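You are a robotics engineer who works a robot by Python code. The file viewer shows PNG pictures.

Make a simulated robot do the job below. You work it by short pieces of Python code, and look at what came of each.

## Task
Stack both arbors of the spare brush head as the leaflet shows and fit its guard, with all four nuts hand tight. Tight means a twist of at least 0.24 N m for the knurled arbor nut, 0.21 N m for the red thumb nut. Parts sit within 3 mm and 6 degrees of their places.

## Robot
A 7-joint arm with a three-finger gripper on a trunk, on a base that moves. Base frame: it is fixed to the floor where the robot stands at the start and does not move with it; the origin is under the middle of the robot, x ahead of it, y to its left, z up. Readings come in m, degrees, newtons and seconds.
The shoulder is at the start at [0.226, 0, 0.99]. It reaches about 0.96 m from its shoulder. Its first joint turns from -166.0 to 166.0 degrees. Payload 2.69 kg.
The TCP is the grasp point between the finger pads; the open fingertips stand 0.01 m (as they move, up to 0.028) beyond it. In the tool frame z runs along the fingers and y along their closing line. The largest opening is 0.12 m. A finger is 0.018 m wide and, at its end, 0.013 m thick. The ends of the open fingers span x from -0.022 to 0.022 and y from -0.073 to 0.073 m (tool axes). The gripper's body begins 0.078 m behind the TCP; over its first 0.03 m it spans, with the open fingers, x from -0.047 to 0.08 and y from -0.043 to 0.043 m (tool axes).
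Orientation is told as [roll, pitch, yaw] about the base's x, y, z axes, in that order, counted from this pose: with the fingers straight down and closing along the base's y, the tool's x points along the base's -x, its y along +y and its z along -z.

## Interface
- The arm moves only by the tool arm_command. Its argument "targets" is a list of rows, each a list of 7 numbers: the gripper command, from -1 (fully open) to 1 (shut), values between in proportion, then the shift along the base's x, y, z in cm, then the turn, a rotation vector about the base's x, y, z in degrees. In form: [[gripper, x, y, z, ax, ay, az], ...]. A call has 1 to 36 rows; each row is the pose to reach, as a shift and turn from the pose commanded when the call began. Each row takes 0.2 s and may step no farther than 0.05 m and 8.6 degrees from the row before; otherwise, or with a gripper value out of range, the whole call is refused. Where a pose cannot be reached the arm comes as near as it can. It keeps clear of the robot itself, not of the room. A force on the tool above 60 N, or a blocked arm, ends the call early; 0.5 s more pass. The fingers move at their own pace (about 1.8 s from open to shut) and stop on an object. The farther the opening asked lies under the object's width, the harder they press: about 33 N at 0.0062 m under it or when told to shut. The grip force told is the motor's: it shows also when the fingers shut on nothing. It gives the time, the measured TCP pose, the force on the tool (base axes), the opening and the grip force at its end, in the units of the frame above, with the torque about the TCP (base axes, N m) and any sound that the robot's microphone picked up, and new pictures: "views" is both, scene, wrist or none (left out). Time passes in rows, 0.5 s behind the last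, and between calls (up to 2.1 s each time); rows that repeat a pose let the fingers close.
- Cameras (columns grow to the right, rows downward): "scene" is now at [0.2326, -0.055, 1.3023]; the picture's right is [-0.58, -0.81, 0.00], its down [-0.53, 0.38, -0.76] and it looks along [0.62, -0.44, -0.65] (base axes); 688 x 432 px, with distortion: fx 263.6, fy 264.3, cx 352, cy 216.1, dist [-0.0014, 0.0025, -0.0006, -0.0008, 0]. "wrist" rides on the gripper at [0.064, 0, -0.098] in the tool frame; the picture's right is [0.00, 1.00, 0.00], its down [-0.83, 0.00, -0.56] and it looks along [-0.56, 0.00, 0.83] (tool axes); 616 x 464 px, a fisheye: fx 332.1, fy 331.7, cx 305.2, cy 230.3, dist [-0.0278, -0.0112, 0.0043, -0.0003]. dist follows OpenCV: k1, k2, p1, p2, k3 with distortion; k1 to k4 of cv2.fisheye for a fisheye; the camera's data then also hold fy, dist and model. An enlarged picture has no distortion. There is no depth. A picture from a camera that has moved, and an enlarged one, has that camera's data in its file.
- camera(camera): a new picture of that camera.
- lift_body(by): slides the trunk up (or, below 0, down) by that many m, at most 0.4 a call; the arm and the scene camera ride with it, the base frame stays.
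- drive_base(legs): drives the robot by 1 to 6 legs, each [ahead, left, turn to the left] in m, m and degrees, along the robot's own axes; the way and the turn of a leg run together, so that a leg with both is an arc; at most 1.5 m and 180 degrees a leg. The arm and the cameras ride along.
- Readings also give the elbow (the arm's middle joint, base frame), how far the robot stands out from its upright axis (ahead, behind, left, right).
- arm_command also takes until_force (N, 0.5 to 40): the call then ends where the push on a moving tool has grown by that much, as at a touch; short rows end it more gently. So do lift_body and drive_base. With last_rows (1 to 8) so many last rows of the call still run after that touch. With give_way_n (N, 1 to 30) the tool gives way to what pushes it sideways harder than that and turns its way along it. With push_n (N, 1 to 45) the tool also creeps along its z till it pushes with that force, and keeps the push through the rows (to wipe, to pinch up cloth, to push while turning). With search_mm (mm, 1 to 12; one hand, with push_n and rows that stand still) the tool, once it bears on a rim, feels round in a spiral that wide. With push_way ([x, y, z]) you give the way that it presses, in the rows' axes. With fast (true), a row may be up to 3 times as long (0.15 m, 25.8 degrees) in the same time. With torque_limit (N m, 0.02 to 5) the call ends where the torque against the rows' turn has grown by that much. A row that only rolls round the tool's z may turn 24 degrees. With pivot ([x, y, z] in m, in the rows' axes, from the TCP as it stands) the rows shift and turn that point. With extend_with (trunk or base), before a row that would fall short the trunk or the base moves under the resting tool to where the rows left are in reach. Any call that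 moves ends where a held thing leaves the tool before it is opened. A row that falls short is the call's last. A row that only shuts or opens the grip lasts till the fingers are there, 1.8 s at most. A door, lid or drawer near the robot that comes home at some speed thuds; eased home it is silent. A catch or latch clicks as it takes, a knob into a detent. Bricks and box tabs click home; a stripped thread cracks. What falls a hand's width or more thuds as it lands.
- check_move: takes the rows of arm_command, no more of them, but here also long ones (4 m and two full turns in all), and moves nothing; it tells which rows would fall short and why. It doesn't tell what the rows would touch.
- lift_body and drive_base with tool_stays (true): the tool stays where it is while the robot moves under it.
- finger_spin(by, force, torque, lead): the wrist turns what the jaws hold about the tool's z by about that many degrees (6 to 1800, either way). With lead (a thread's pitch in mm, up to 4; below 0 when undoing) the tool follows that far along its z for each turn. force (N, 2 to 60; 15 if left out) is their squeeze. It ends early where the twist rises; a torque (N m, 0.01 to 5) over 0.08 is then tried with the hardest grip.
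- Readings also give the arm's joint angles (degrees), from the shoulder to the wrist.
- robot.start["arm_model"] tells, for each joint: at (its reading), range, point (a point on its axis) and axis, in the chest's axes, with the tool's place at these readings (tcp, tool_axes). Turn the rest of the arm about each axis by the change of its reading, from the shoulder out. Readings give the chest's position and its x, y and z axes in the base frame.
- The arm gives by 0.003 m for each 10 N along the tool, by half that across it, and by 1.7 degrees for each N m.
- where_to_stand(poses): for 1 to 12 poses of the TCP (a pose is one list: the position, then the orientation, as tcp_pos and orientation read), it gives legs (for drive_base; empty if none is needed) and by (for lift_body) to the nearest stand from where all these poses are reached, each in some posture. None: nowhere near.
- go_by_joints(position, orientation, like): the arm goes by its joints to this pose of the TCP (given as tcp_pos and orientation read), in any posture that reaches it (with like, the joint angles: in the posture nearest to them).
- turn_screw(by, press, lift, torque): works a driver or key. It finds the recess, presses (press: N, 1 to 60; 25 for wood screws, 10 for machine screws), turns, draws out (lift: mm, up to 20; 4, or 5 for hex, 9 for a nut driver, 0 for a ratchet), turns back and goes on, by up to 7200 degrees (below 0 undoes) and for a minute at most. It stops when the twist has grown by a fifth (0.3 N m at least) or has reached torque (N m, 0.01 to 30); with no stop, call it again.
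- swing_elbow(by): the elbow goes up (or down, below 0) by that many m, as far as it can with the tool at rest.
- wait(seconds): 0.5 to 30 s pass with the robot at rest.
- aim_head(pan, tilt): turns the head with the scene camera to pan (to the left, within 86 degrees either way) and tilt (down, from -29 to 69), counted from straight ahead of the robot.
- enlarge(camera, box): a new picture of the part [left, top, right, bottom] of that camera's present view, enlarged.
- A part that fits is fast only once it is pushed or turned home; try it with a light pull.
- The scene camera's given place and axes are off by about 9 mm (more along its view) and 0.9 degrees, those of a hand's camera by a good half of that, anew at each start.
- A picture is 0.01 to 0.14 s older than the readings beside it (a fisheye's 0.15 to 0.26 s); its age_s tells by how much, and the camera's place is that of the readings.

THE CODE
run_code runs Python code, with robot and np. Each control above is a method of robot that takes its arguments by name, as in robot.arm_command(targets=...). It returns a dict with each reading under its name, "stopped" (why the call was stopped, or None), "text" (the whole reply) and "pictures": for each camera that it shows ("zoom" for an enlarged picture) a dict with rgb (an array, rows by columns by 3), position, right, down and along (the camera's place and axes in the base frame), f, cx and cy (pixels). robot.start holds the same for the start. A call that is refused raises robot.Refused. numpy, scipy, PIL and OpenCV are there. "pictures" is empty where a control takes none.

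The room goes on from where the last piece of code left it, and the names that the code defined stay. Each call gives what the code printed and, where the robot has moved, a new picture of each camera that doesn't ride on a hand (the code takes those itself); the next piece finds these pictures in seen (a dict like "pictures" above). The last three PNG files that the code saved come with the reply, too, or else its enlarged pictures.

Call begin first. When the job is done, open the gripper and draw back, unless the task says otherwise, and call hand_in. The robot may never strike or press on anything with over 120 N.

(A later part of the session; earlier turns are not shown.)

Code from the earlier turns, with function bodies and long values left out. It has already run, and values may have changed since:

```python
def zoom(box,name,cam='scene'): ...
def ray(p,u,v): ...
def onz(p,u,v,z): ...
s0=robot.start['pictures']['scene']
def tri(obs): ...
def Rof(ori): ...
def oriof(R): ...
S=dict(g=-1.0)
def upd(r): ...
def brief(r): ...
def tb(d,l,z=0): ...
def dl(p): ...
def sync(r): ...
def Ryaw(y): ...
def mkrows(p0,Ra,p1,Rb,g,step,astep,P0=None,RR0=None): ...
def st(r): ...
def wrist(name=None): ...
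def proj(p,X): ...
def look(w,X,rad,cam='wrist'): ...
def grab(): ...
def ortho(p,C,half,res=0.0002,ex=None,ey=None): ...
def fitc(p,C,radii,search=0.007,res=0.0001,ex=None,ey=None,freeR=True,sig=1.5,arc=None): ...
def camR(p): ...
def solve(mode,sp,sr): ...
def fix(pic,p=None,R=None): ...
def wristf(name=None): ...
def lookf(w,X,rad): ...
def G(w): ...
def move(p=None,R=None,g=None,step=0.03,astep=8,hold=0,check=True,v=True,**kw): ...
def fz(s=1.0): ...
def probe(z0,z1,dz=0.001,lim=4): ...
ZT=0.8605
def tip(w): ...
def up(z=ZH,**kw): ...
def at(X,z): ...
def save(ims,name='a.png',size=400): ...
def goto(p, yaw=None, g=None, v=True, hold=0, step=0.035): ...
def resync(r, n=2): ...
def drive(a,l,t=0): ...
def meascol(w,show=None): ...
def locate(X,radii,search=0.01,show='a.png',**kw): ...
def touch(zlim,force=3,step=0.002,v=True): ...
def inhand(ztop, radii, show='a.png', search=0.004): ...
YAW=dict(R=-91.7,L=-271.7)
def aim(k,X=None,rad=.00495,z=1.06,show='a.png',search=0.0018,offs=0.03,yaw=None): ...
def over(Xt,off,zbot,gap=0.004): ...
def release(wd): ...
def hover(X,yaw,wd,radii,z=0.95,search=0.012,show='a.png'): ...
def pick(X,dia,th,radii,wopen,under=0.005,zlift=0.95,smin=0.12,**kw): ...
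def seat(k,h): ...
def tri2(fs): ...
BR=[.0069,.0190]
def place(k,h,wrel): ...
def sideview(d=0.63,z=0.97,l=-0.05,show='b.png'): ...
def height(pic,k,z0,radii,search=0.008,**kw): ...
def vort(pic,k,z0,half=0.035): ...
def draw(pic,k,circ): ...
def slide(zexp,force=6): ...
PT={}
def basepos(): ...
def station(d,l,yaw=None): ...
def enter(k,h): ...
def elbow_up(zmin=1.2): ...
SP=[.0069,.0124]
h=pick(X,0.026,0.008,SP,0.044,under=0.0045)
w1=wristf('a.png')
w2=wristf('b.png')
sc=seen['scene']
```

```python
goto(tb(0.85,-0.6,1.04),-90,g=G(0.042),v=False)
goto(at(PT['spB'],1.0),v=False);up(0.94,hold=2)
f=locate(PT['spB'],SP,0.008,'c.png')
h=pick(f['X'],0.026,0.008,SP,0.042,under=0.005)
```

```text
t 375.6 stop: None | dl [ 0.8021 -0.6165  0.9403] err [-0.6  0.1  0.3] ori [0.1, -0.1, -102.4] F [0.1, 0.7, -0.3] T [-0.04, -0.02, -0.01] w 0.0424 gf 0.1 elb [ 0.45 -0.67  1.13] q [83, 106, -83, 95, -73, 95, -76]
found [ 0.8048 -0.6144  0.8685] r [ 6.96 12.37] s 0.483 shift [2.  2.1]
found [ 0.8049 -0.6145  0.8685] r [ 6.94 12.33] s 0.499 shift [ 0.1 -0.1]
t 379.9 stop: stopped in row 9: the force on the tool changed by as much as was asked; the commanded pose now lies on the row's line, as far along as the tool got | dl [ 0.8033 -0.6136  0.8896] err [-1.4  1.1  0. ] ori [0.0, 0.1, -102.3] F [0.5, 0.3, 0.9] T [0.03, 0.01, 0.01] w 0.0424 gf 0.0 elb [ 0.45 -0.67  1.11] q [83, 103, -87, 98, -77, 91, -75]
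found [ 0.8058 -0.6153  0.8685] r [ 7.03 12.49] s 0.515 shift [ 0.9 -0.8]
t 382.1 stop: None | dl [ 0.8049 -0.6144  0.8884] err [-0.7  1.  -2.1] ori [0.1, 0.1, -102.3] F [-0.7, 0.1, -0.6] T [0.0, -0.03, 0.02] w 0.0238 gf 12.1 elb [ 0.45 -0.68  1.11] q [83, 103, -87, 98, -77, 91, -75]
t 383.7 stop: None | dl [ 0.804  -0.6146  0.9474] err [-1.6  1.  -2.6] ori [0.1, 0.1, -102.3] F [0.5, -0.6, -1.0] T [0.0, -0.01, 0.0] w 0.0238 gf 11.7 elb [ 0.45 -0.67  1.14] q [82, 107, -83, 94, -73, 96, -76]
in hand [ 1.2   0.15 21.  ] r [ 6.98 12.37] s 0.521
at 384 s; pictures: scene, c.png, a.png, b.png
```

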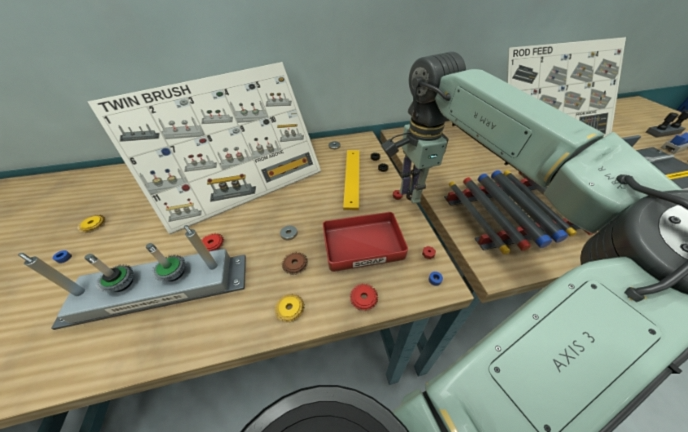

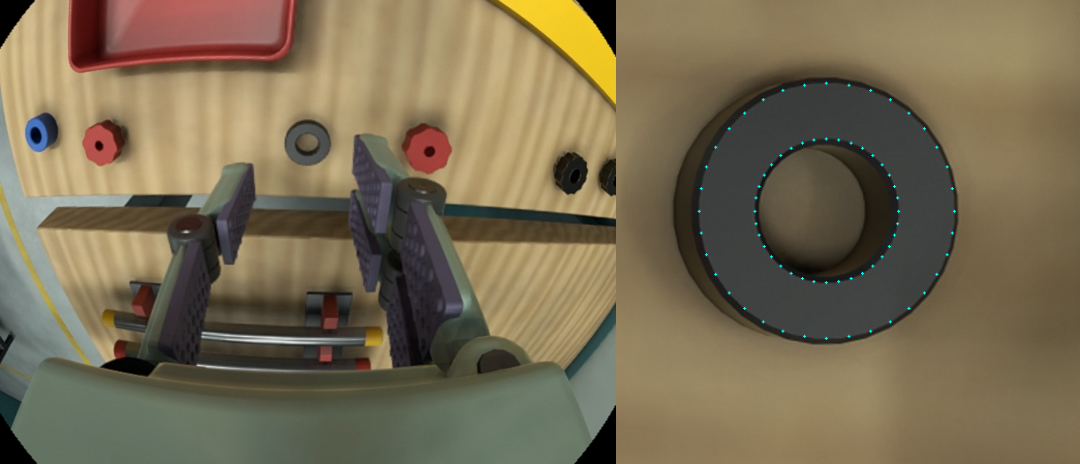

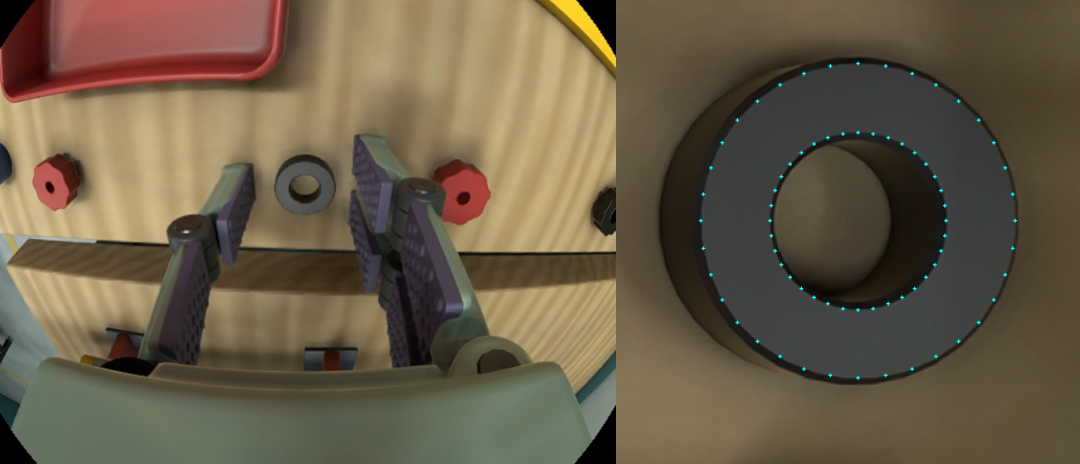

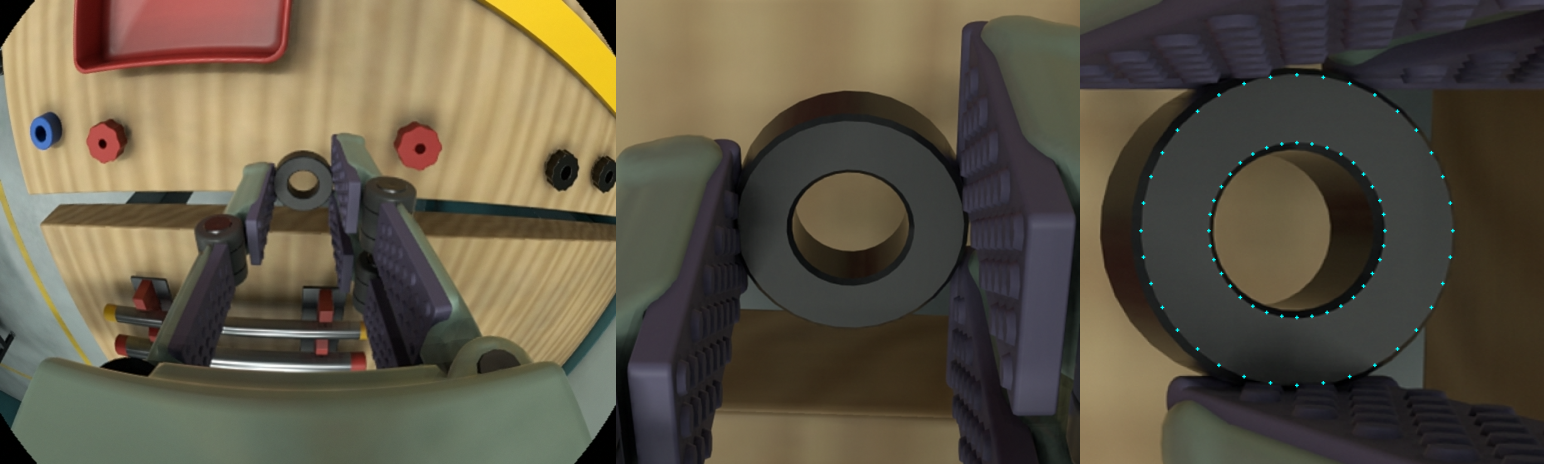

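```python
place('R',h,0.040)
```

```text
t 389.3 stop: None | dl [ 0.7455 -0.1256  1.0581] err [-0.6  0.3 -1.9] ori [-0.2, -0.1, -103.9] F [0.4, 0.5, 1.2] T [0.0, 0.04, 0.0] w 0.0238 gf 12.0 elb [ 0.66 -0.47  1.2 ] q [30, 117, -69, 103, -59, 102, -8]
tip [ 0.7476 -0.097   0.9896] shift [ 0.65 -1.17] s 0.386
in hand [ 1.01  0.19 21.  ] r [ 6.74 12.52] s 0.391
entered mm 12.0 [0.4, 0.2, -0.9]
 stop at 0.9564 [-0.1, -1.1, 0.0]
seat z 0.9564 expected 0.9575
in hand [ 1.08  0.32 21.  ] r [ 6.75 12.5 ] s 0.206
seat err mm -1.1
t 400.5 stop: None | dl [ 0.7474 -0.0982  1.0795] err [ 0.  -0.4 -0.5] ori [-0.2, -0.1, -103.9] F [-0.8, 0.0, -0.2] T [0.01, -0.03, -0.01] w 0.0399 gf 0.0 elb [ 0.66 -0.44  1.22] q [25, 119, -70, 98, -58, 104, -8]
TOP {'L': 0.9364, 'R': 0.9365}
at 400 s; pictures: scene, a.png, b.png, c.png
```

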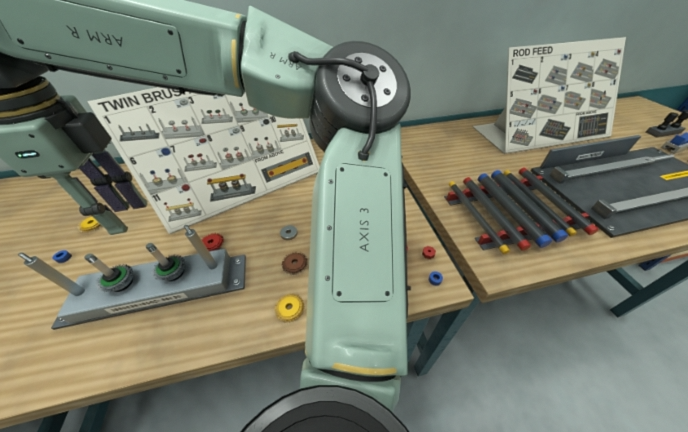

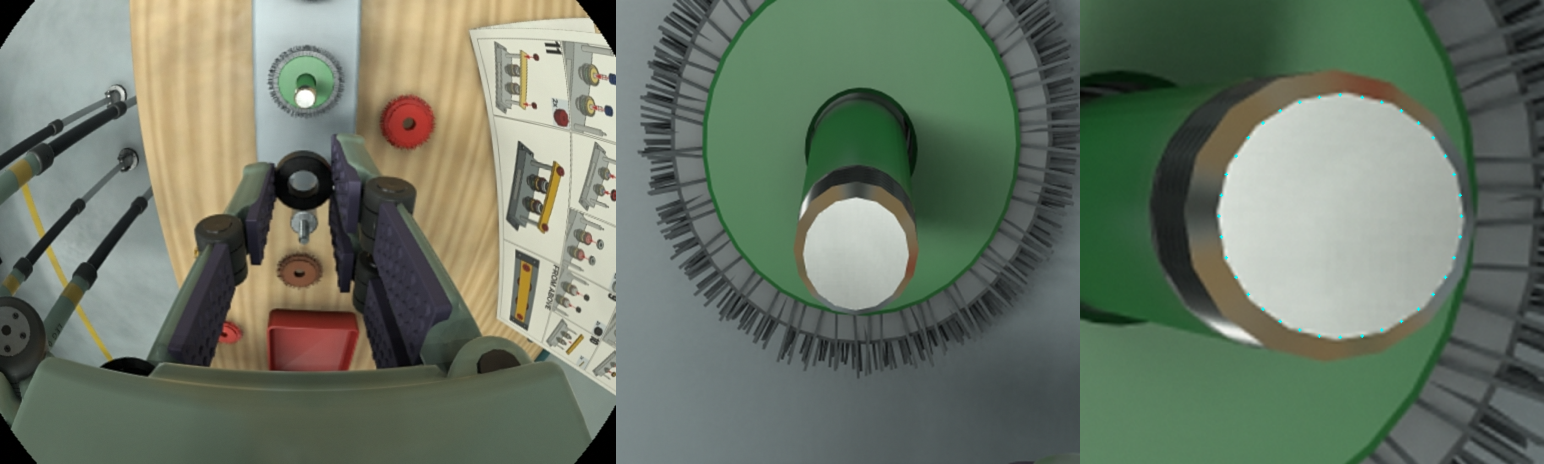

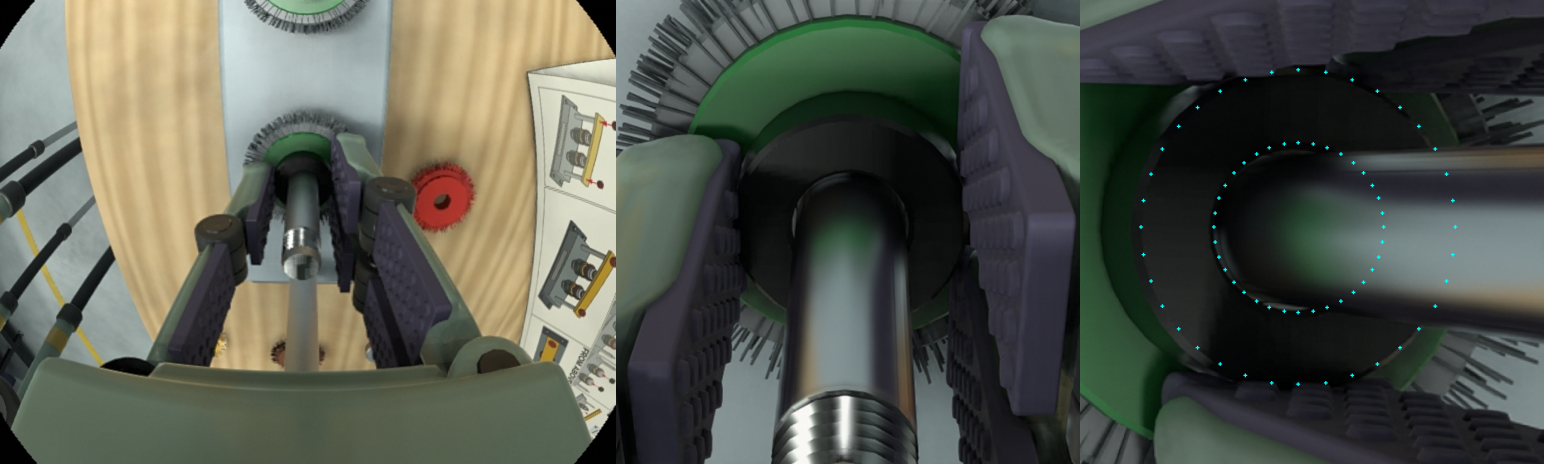

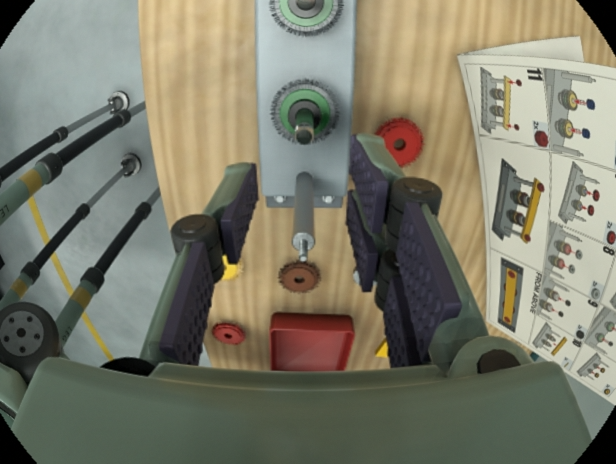

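```python
f=hover(PT['yelF'],-91.7,0.072,BR,z=0.95,search=0.008,show='c.png')
h=pick(f['X'],0.056,0.010,BR,0.072,under=0.005,freeR=False)
```

```text
t 403.7 stop: None | dl [ 0.6374 -0.3047  0.9492] err [-0.6  1.2 -0.8] ori [-0.2, -0.1, -104.4] F [-0.6, -0.3, 1.1] T [0.01, 0.0, 0.0] w 0.0719 gf 0.0 elb [ 0.52 -0.64  1.13] q [69, 104, -62, 140, -60, 96, -12]
found [ 0.638  -0.2978  0.8705] r [ 6.99 19.22] s 0.388 shift [-0.2  8. ]
found [ 0.6372 -0.2982  0.8705] r [ 6.9 19. ] s 0.216 shift [-0.7 -0.4]
t 407.9 stop: stopped in row 9: the force on the tool changed by as much as was asked; the commanded pose now lies on the row's line, as far along as the tool got | dl [ 0.6374 -0.2977  0.8854] err [0.3 0.4 0. ] ori [-0.1, -0.1, -104.2] F [0.3, 0.1, 0.2] T [-0.01, 0.01, 0.02] w 0.0719 gf 0.1 elb [ 0.54 -0.64  1.1 ] q [68, 101, -73, 145, -70, 91, -9]
found [ 0.6374 -0.298   0.8705] r [ 6.9 19. ] s 0.265 shift [0.1 0.2]
t 410.2 stop: None | dl [ 0.6366 -0.2972  0.8875] err [-0.6  1.  -1.6] ori [-0.2, -0.1, -104.4] F [-0.2, -0.2, -0.2] T [0.02, 0.03, 0.01] w 0.0546 gf 16.0 elb [ 0.54 -0.64  1.11] q [68, 101, -72, 145, -69, 91, -9]
t 412.0 stop: None | dl [ 0.6369 -0.2969  0.9507] err [-0.2  1.2  0.7] ori [-0.2, 0.0, -104.4] F [-0.5, -0.3, -0.1] T [0.01, 0.01, 0.01] w 0.0546 gf 15.9 elb [ 0.53 -0.64  1.13] q [68, 104, -62, 140, -60, 96, -11]
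in hand [ 0.11 -0.07 18.2 ] r [ 6.98 19.16] s 0.361
at 412 s; pictures: scene, c.png, a.png, b.png
```

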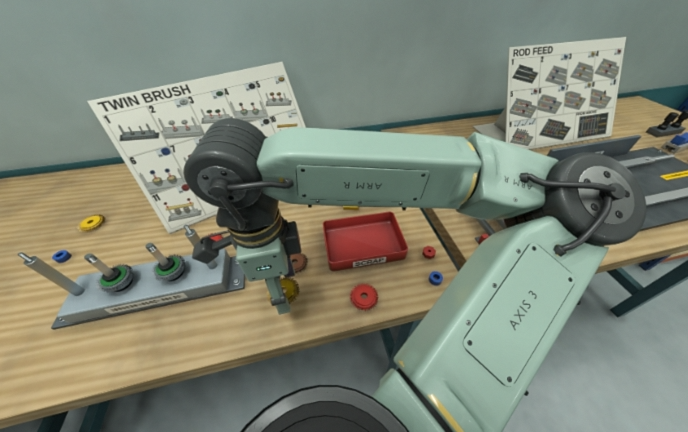

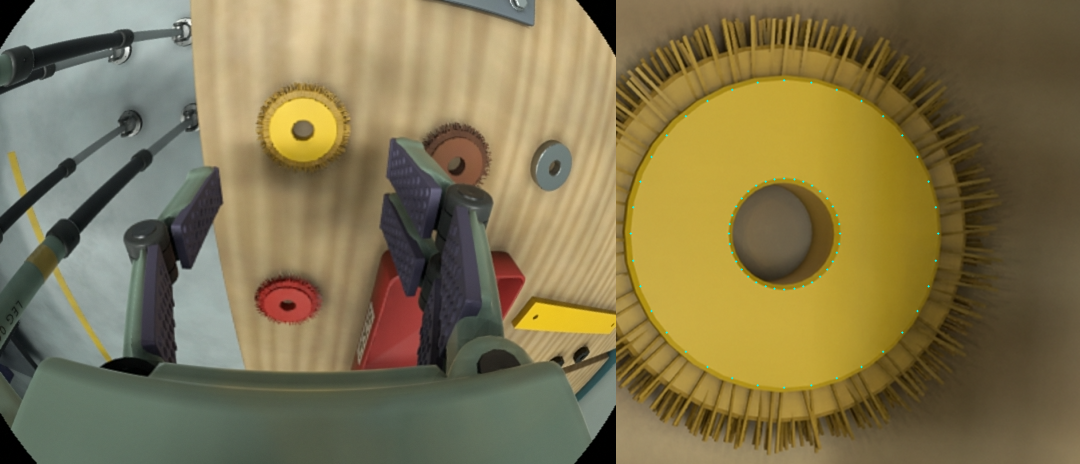

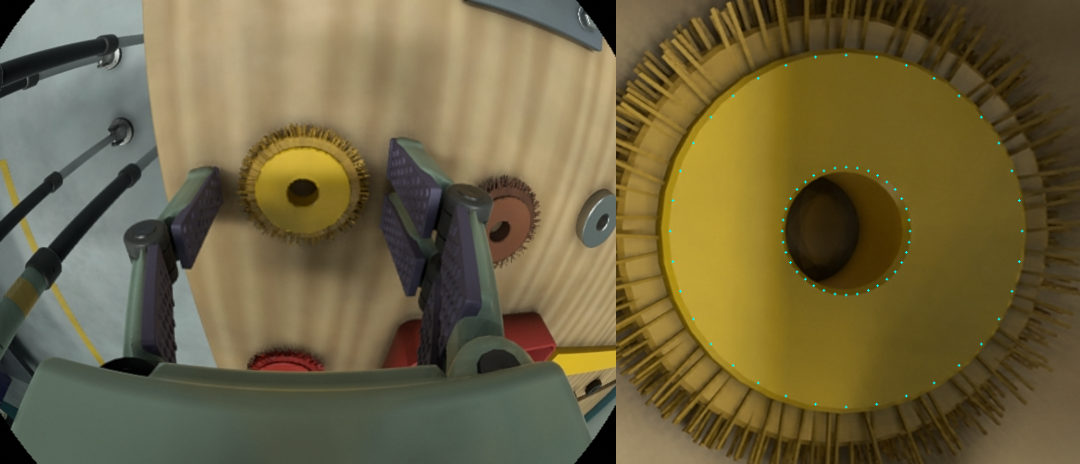

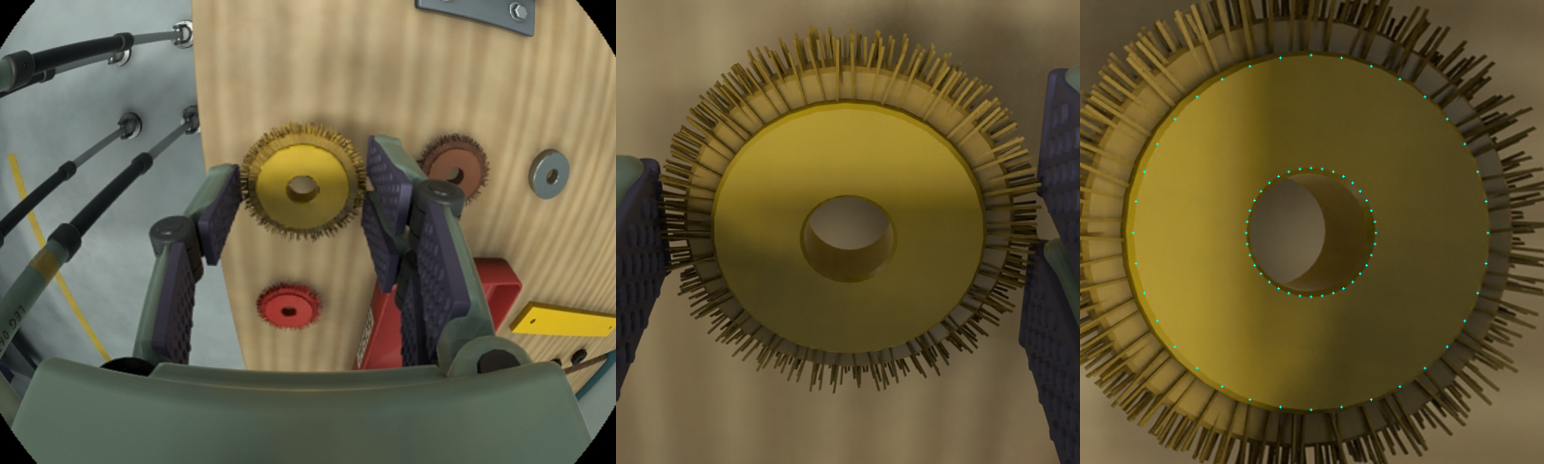

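```python
place('R',h,0.070)
```

```text
t 415.7 stop: None | dl [ 0.7456 -0.125   1.06  ] err [-0.3  0.9  0. ] ori [0.1, 0.0, -104.4] F [-0.4, -0.7, -0.7] T [-0.01, -0.03, 0.01] w 0.0546 gf 16.2 elb [ 0.66 -0.46  1.2 ] q [30, 117, -69, 103, -58, 102, -8]
tip [ 0.7472 -0.0964  0.9896] shift [ 0.23 -0.57] s 0.4
in hand [-0.05 -0.1  18.2 ] r [ 6.8  19.19] s 0.316
entered mm 12.0 [-0.8, -0.2, -1.1]
 stop at 0.9653 [1.0, 0.2, 0.1]
seat z 0.9653 expected 0.9647
in hand [-0.04 -0.04 18.2 ] r [ 7.   19.22] s 0.287
seat err mm 0.6
t 427.3 stop: None | dl [ 0.748  -0.096   1.0786] err [ 0.7  0.1 -1.4] ori [-0.1, 0.0, -104.4] F [0.5, 0.2, 0.4] T [-0.01, -0.03, 0.01] w 0.07 gf 0.0 elb [ 0.66 -0.43  1.21] q [25, 119, -70, 98, -58, 103, -7]
TOP {'L': 0.9364, 'R': 0.9465}
at 427 s; pictures: scene, a.png, b.png, c.png
```

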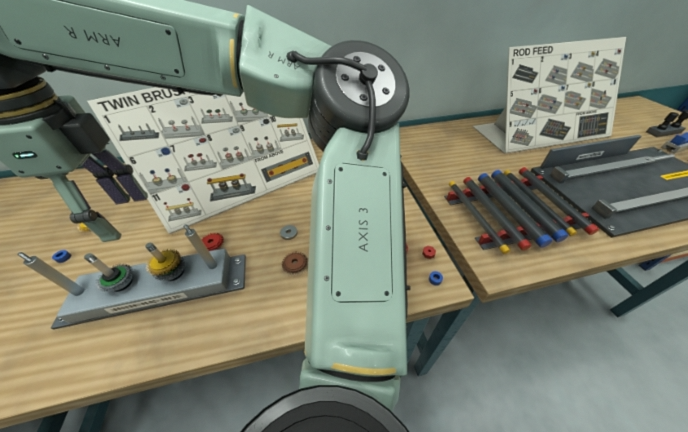

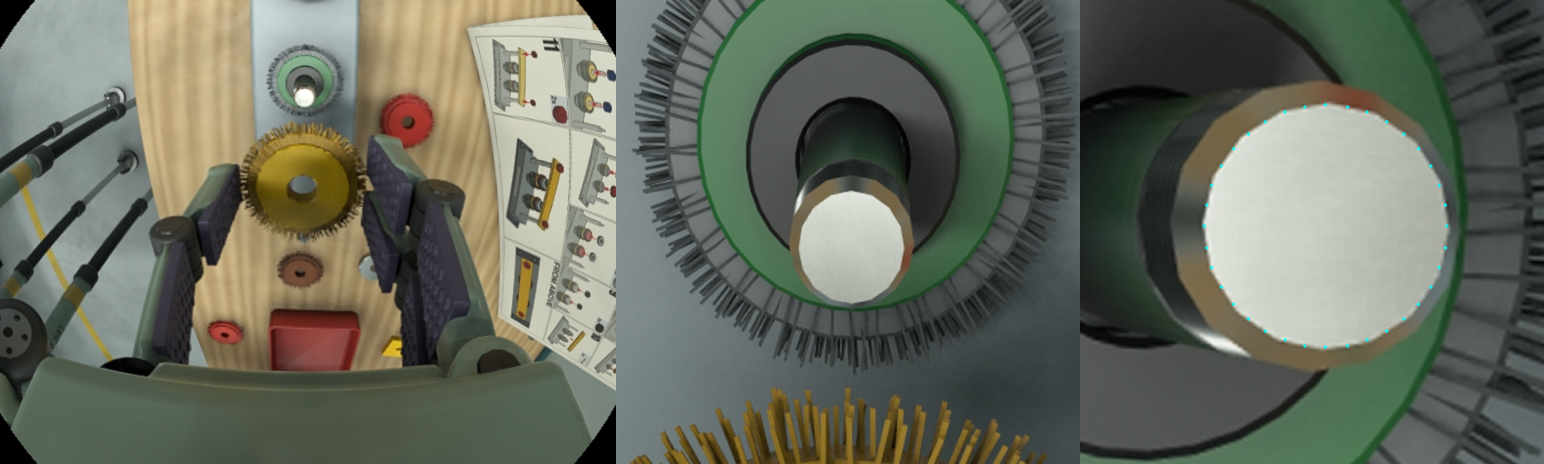

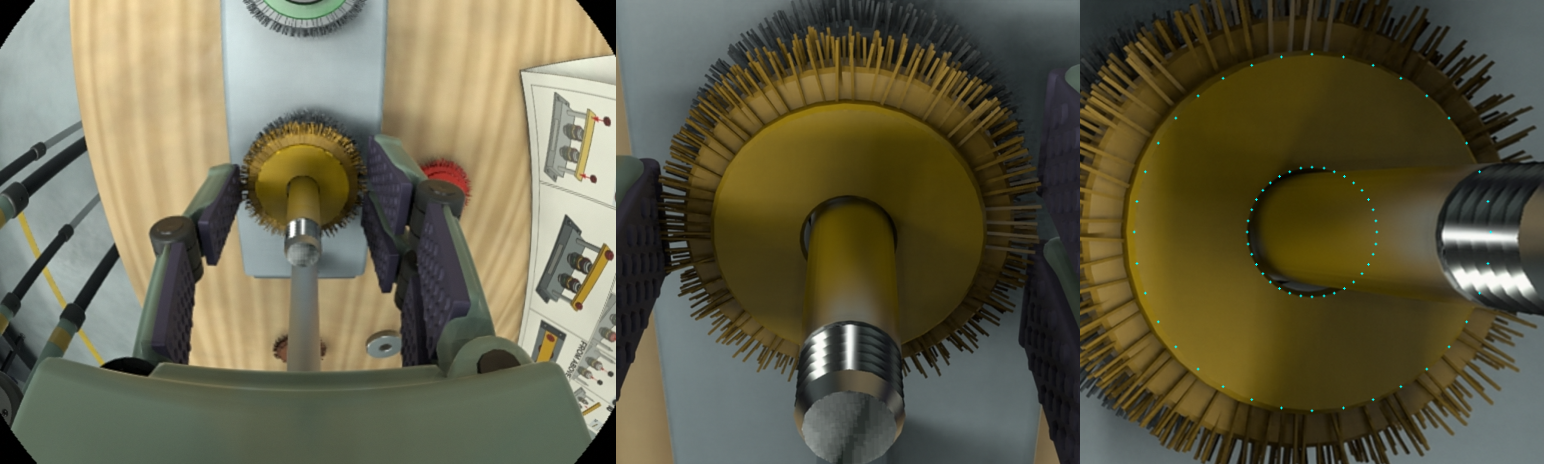

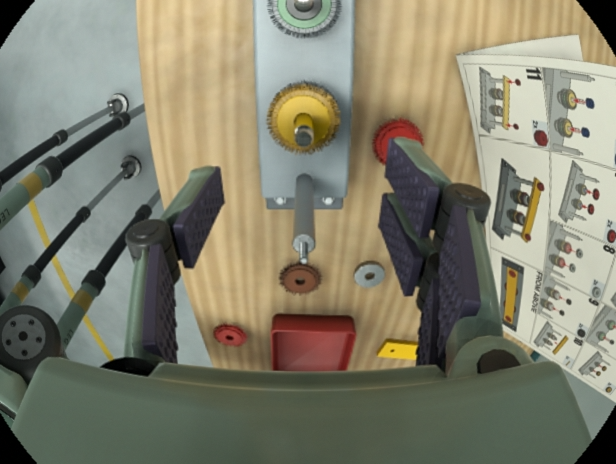

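```python
station(0.18,0.08,-91.7)
goto(tb(0.93,0.15,1.06),-91.7,g=G(0.072),v=False)
goto(at(PT['yelB'],1.0),v=False);up(0.95,hold=2);elbow_up(1.2)
f=locate(PT['yelB'],BR,0.01,'c.png',freeR=False)
h=pick(f['X'],0.056,0.010,BR,0.072,under=0.005,freeR=False)
```

```text
drive stop: None base (array([0.1821, 0.081 ]), -12.9) tcp [0.6965 0.0817 1.0784] [   0.0429    0.0857 -104.5   ] w 0.07
t 441.0 stop: None | dl [0.9856 0.1483 0.9488] err [ 0.8  1.4 -1.2] ori [0.1, -0.1, -104.4] F [-0.1, -0.1, 0.7] T [-0.01, -0.01, -0.03] w 0.0718 gf 0.1 elb [ 0.71 -0.08  1.12] q [34, 104, -84, 78, -77, 99, -42]
elbow [ 0.689  -0.0594  1.2015]
found [0.9869 0.1481 0.8705] r [ 6.9 19. ] s 0.248 shift [1.8 1.4]
found [0.9874 0.1467 0.8705] r [ 6.9 19. ] s 0.244 shift [ 0.5 -1.5]
t 446.6 stop: stopped in row 10: the force on the tool changed by as much as was asked; the commanded pose now lies on the row's line, as far along as the tool got | dl [0.9869 0.1478 0.8855] err [-0.2  1.2  0. ] ori [0.0, -0.1, -104.4] F [0.2, -0.5, 1.0] T [0.01, 0.0, -0.05] w 0.0718 gf 0.4 elb [ 0.71 -0.08  1.15] q [34, 111, -100, 81, -68, 83, -44]
found [0.9876 0.1477 0.8705] r [ 6.9 19. ] s 0.255 shift [0.2 1.1]
t 448.7 stop: None | dl [0.9878 0.1467 0.8877] err [-0.1 -1.  -1.5] ori [0.0, -0.1, -104.4] F [0.6, -0.4, -1.1] T [-0.01, 0.02, -0.01] w 0.055 gf 15.8 elb [ 0.71 -0.08  1.15] q [33, 111, -100, 81, -68, 84, -44]
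t 450.4 stop: None | dl [0.9876 0.1476 0.9496] err [-0.1 -0.1 -0.4] ori [0.0, -0.1, -104.4] F [0.6, -0.7, -0.4] T [-0.03, 0.01, 0.03] w 0.055 gf 16.5 elb [ 0.71 -0.08  1.16] q [34, 111, -92, 78, -69, 92, -44]
in hand [ 0.1   0.49 18.2 ] r [ 6.81 19.28] s 0.329
at 450 s; pictures: scene, c.png, a.png, b.png
```

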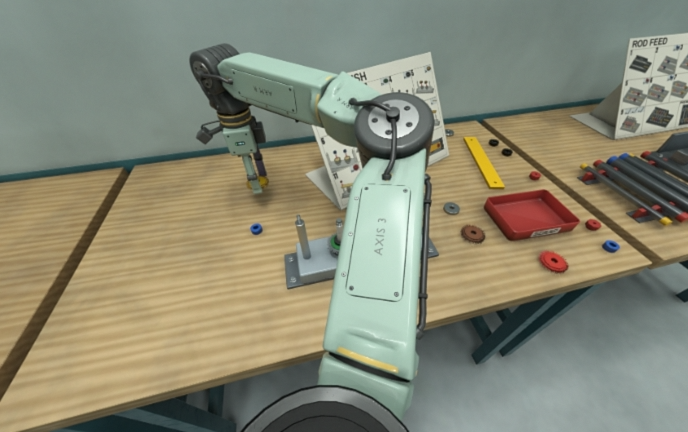

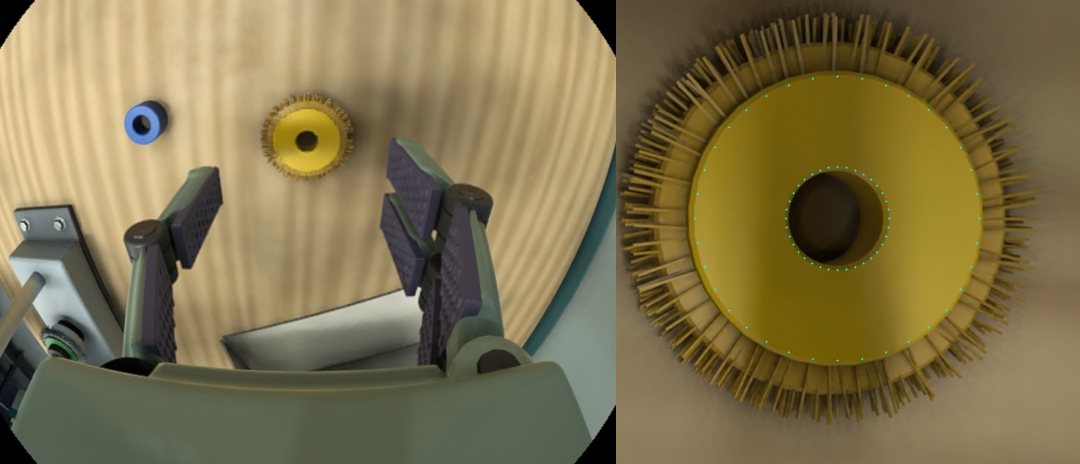

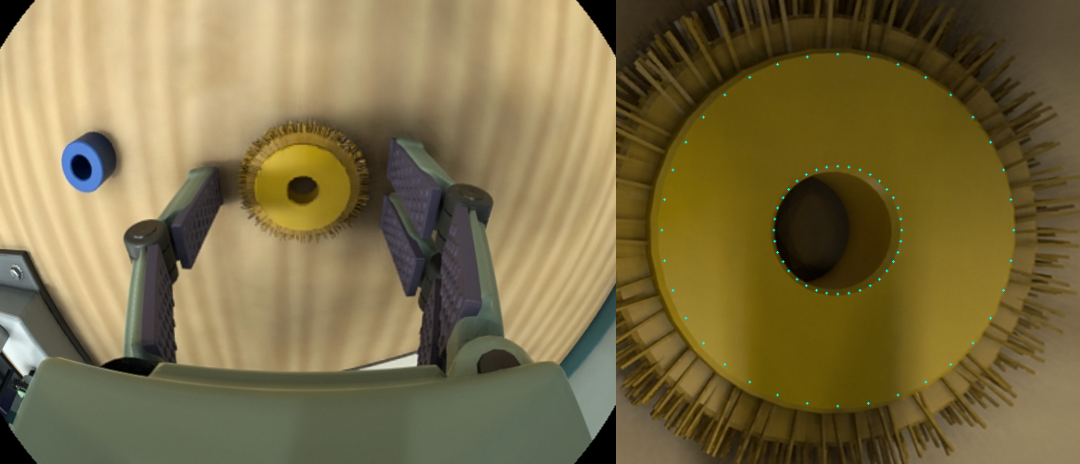

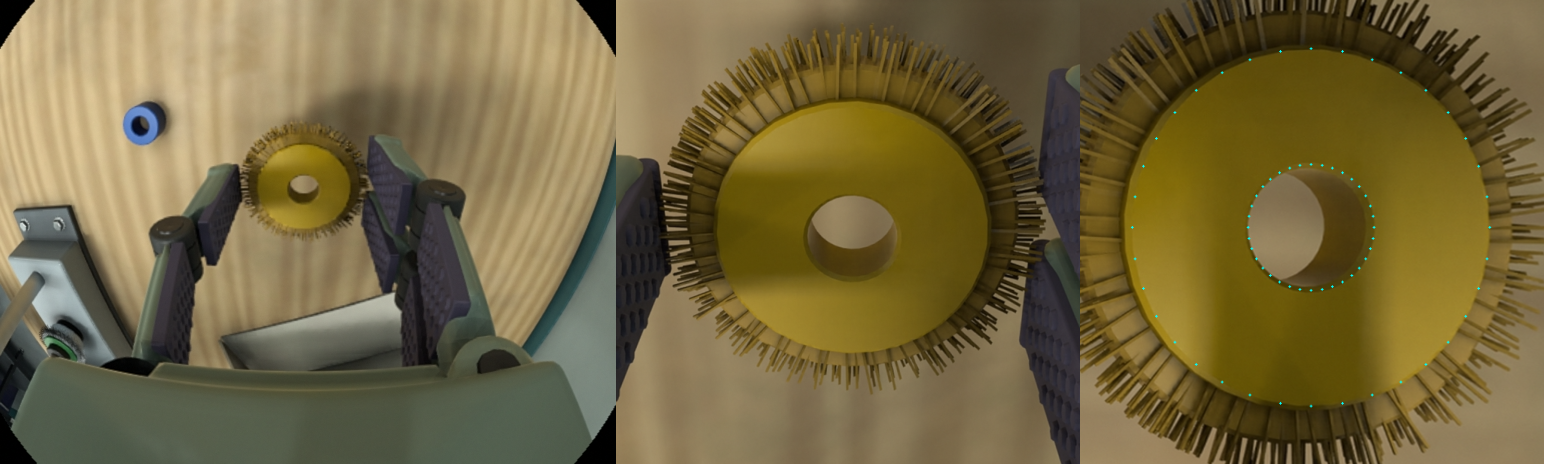

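```python
YAW['L']=-91.7
place('L',h,0.070)
```

```text
t 454.8 stop: None | dl [ 0.7487 -0.0355  1.0594] err [ 0.1  0.9 -0.6] ori [0.0, -0.1, -104.4] F [-0.3, 0.6, -0.8] T [-0.01, 0.01, 0.02] w 0.055 gf 16.3 elb [ 0.48 -0.24  1.17] q [82, 111, -59, 114, -57, 107, -46]
tip [ 0.7494 -0.0062  0.9896] shift [-0.28  0.22] s 0.423
in hand [ 0.1  0.4 18.2] r [ 6.82 19.28] s 0.308
entered mm 12.0 [0.2, 0.3, 0.0]
 stop at 0.9636 [0.2, -0.6, 0.9]
seat z 0.9636 expected 0.9646
in hand [ 0.15  0.47 18.2 ] r [ 7.05 19.29] s 0.279
seat err mm -1.0
t 466.3 stop: None | dl [ 0.7486 -0.006   1.0805] err [-0.3  0.4  0.5] ori [0.1, 0.0, -104.4] F [-0.3, -0.2, 0.9] T [-0.02, -0.01, -0.01] w 0.0702 gf 0.1 elb [ 0.5  -0.23  1.19] q [79, 114, -58, 113, -54, 107, -42]
TOP {'L': 0.9464, 'R': 0.9465}
at 466 s; pictures: scene, a.png, b.png, c.png
```

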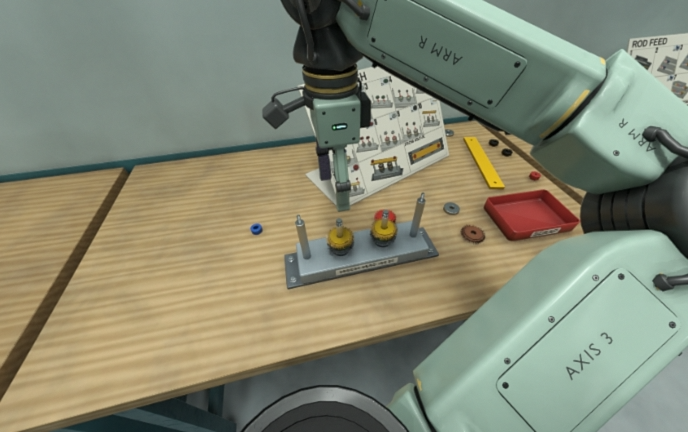

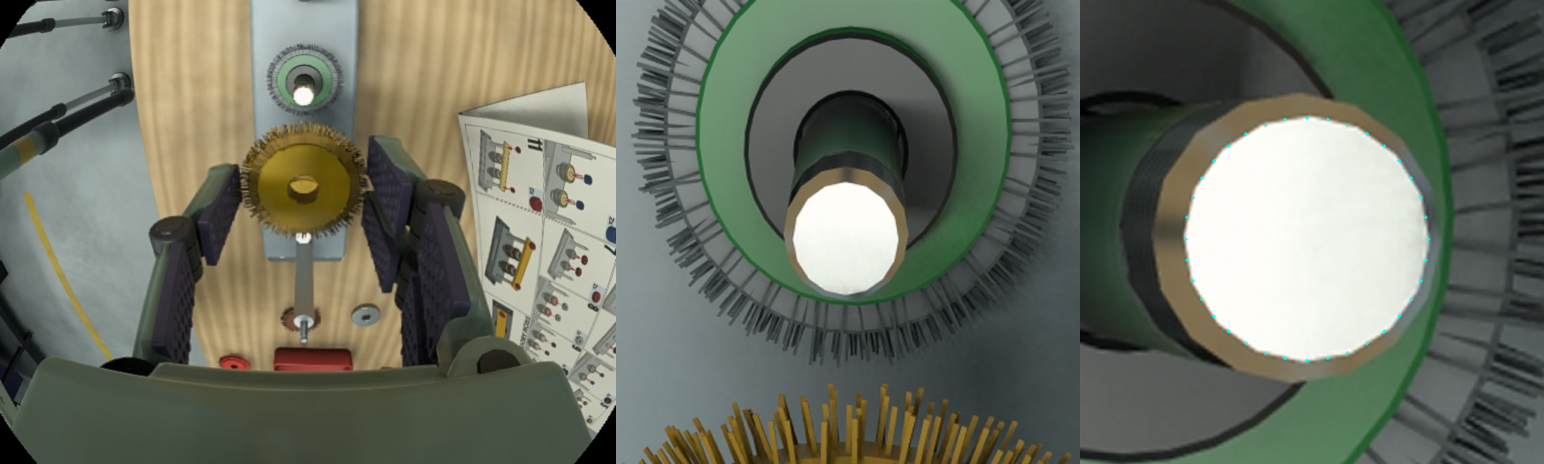

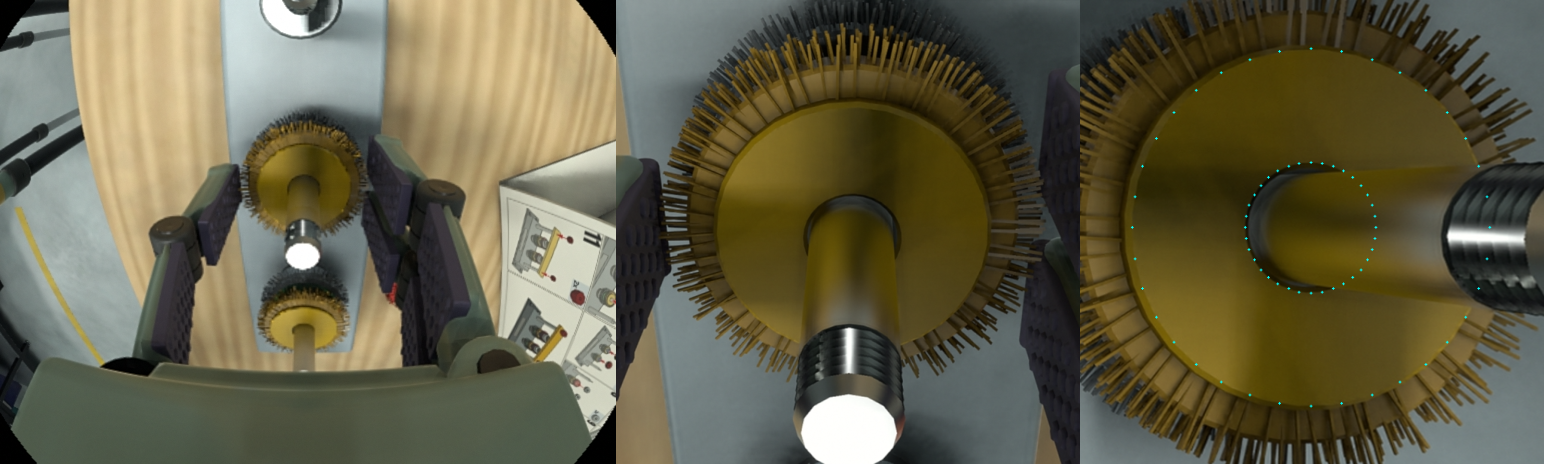

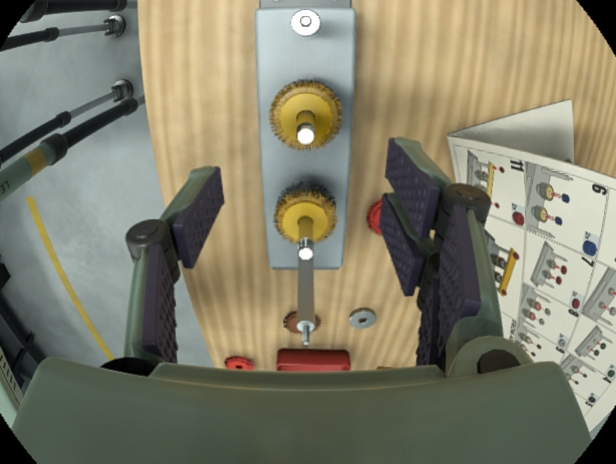

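```python
X=at(PT['bluA'],ZT+0.015)
f1=hover(X,-91.7,0.044,SP,z=0.94,search=0.008)
move(S['p']+S['R']@np.array([0.05,0,0]),hold=2);f2=locate(f1['X'],f1['r'],0.005,'b.png')
move(S['p']+S['R']@np.array([-0.08,0,0]),hold=2);f3=locate(f1['X'],f1['r'],0.005,None)
X=tri2([f1,f2,f3]);save([f1['z']['rgb'],f2['z']['rgb']],'c.png',600)
```

```text
t 469.6 stop: None | dl [0.8865 0.1666 0.94  ] err [-0.8 -0.8  0. ] ori [0.0, -0.2, -104.4] F [0.3, 0.2, 1.2] T [-0.01, 0.03, -0.02] w 0.0445 gf 0.0 elb [ 0.68 -0.13  1.16] q [43, 110, -84, 102, -70, 92, -29]
found [0.8882 0.1699 0.8755] r [ 6.66 12.52] s 0.329 shift [1.  2.4]
t 470.4 stop: None | dl [0.8871 0.218  0.9409] err [-1.4  0.7  0.9] ori [0.0, -0.2, -104.4] F [-0.9, 0.7, -1.0] T [0.06, 0.03, 0.03] w 0.0445 gf 0.1 elb [ 0.7  -0.09  1.16] q [36, 110, -85, 99, -70, 91, -25]
found [0.8888 0.1705 0.8755] r [ 6.85 12.36] s 0.343 shift [0.7 0.6]
t 471.5 stop: None | dl [0.8855 0.1383 0.941 ] err [-0.6  0.9  1. ] ori [0.1, 0.0, -104.4] F [-0.8, -0.2, -0.4] T [0.03, 0.03, 0.03] w 0.0445 gf 0.1 elb [ 0.66 -0.15  1.15] q [47, 109, -83, 103, -70, 92, -32]
found [0.888  0.1689 0.8755] r [ 6.67 12.52] s 0.38 shift [-0.1 -1.1]
tri [0.8883 0.1684 0.8719] top above table 11.44 [0.327  0.4942 0.3388]
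at 472 s; pictures: scene, a.png, b.png, c.png
```

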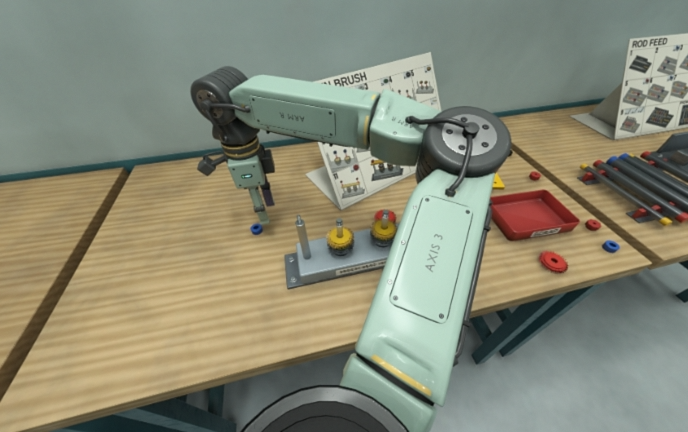

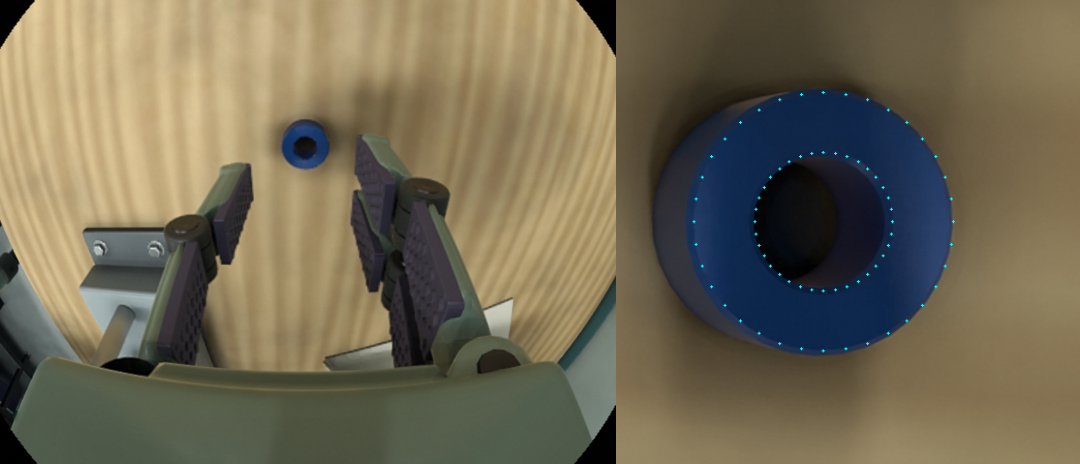

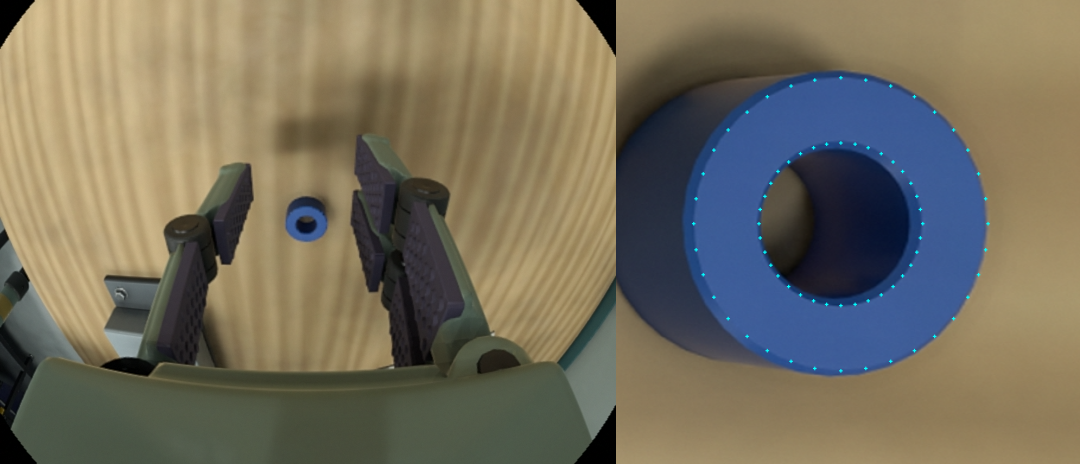

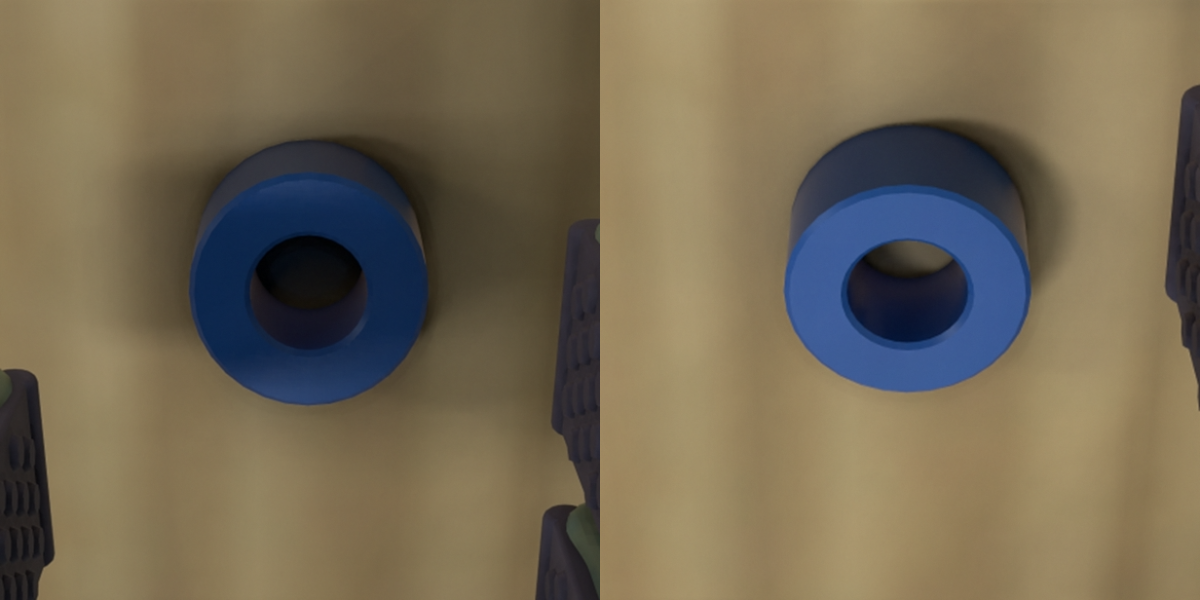

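```python
X=at(tb(0.8883,0.1693),ZT+0.014)
h=pick(X,0.026,0.014,SP,0.044,under=0.005)
```

```text
found [0.8876 0.1688 0.8745] r [ 6.74 12.49] s 0.324 shift [-0.7 -0.5]
t 476.4 stop: stopped in row 12: the force on the tool changed by as much as was asked; the commanded pose now lies on the row's line, as far along as the tool got | dl [0.8874 0.1699 0.8885] err [0.1 1.1 0. ] ori [-0.1, 0.0, -104.2] F [-0.2, 0.0, 0.1] T [0.02, 0.03, -0.01] w 0.0445 gf 0.0 elb [ 0.68 -0.13  1.13] q [43, 106, -88, 104, -74, 88, -27]
found [0.888  0.1681 0.8745] r [ 6.78 12.43] s 0.313 shift [ 0.4 -0.7]
t 478.7 stop: None | dl [0.8878 0.1684 0.8894] err [-0.1  0.4 -0.1] ori [0.1, 0.0, -104.4] F [-0.5, 0.3, 0.1] T [-0.03, -0.05, 0.04] w 0.0245 gf 14.9 elb [ 0.68 -0.13  1.13] q [43, 106, -88, 104, -74, 88, -27]
t 480.5 stop: None | dl [0.8878 0.1675 0.9494] err [-0.3 -0.5 -0.6] ori [0.0, 0.0, -104.3] F [-0.3, -0.5, 0.1] T [-0.01, 0.02, 0.0] w 0.0245 gf 15.2 elb [ 0.68 -0.12  1.16] q [43, 110, -83, 101, -69, 92, -29]
in hand [-0.11  0.67 15.  ] r [ 6.76 12.45] s 0.382
at 480 s; pictures: scene, a.png, b.png
```

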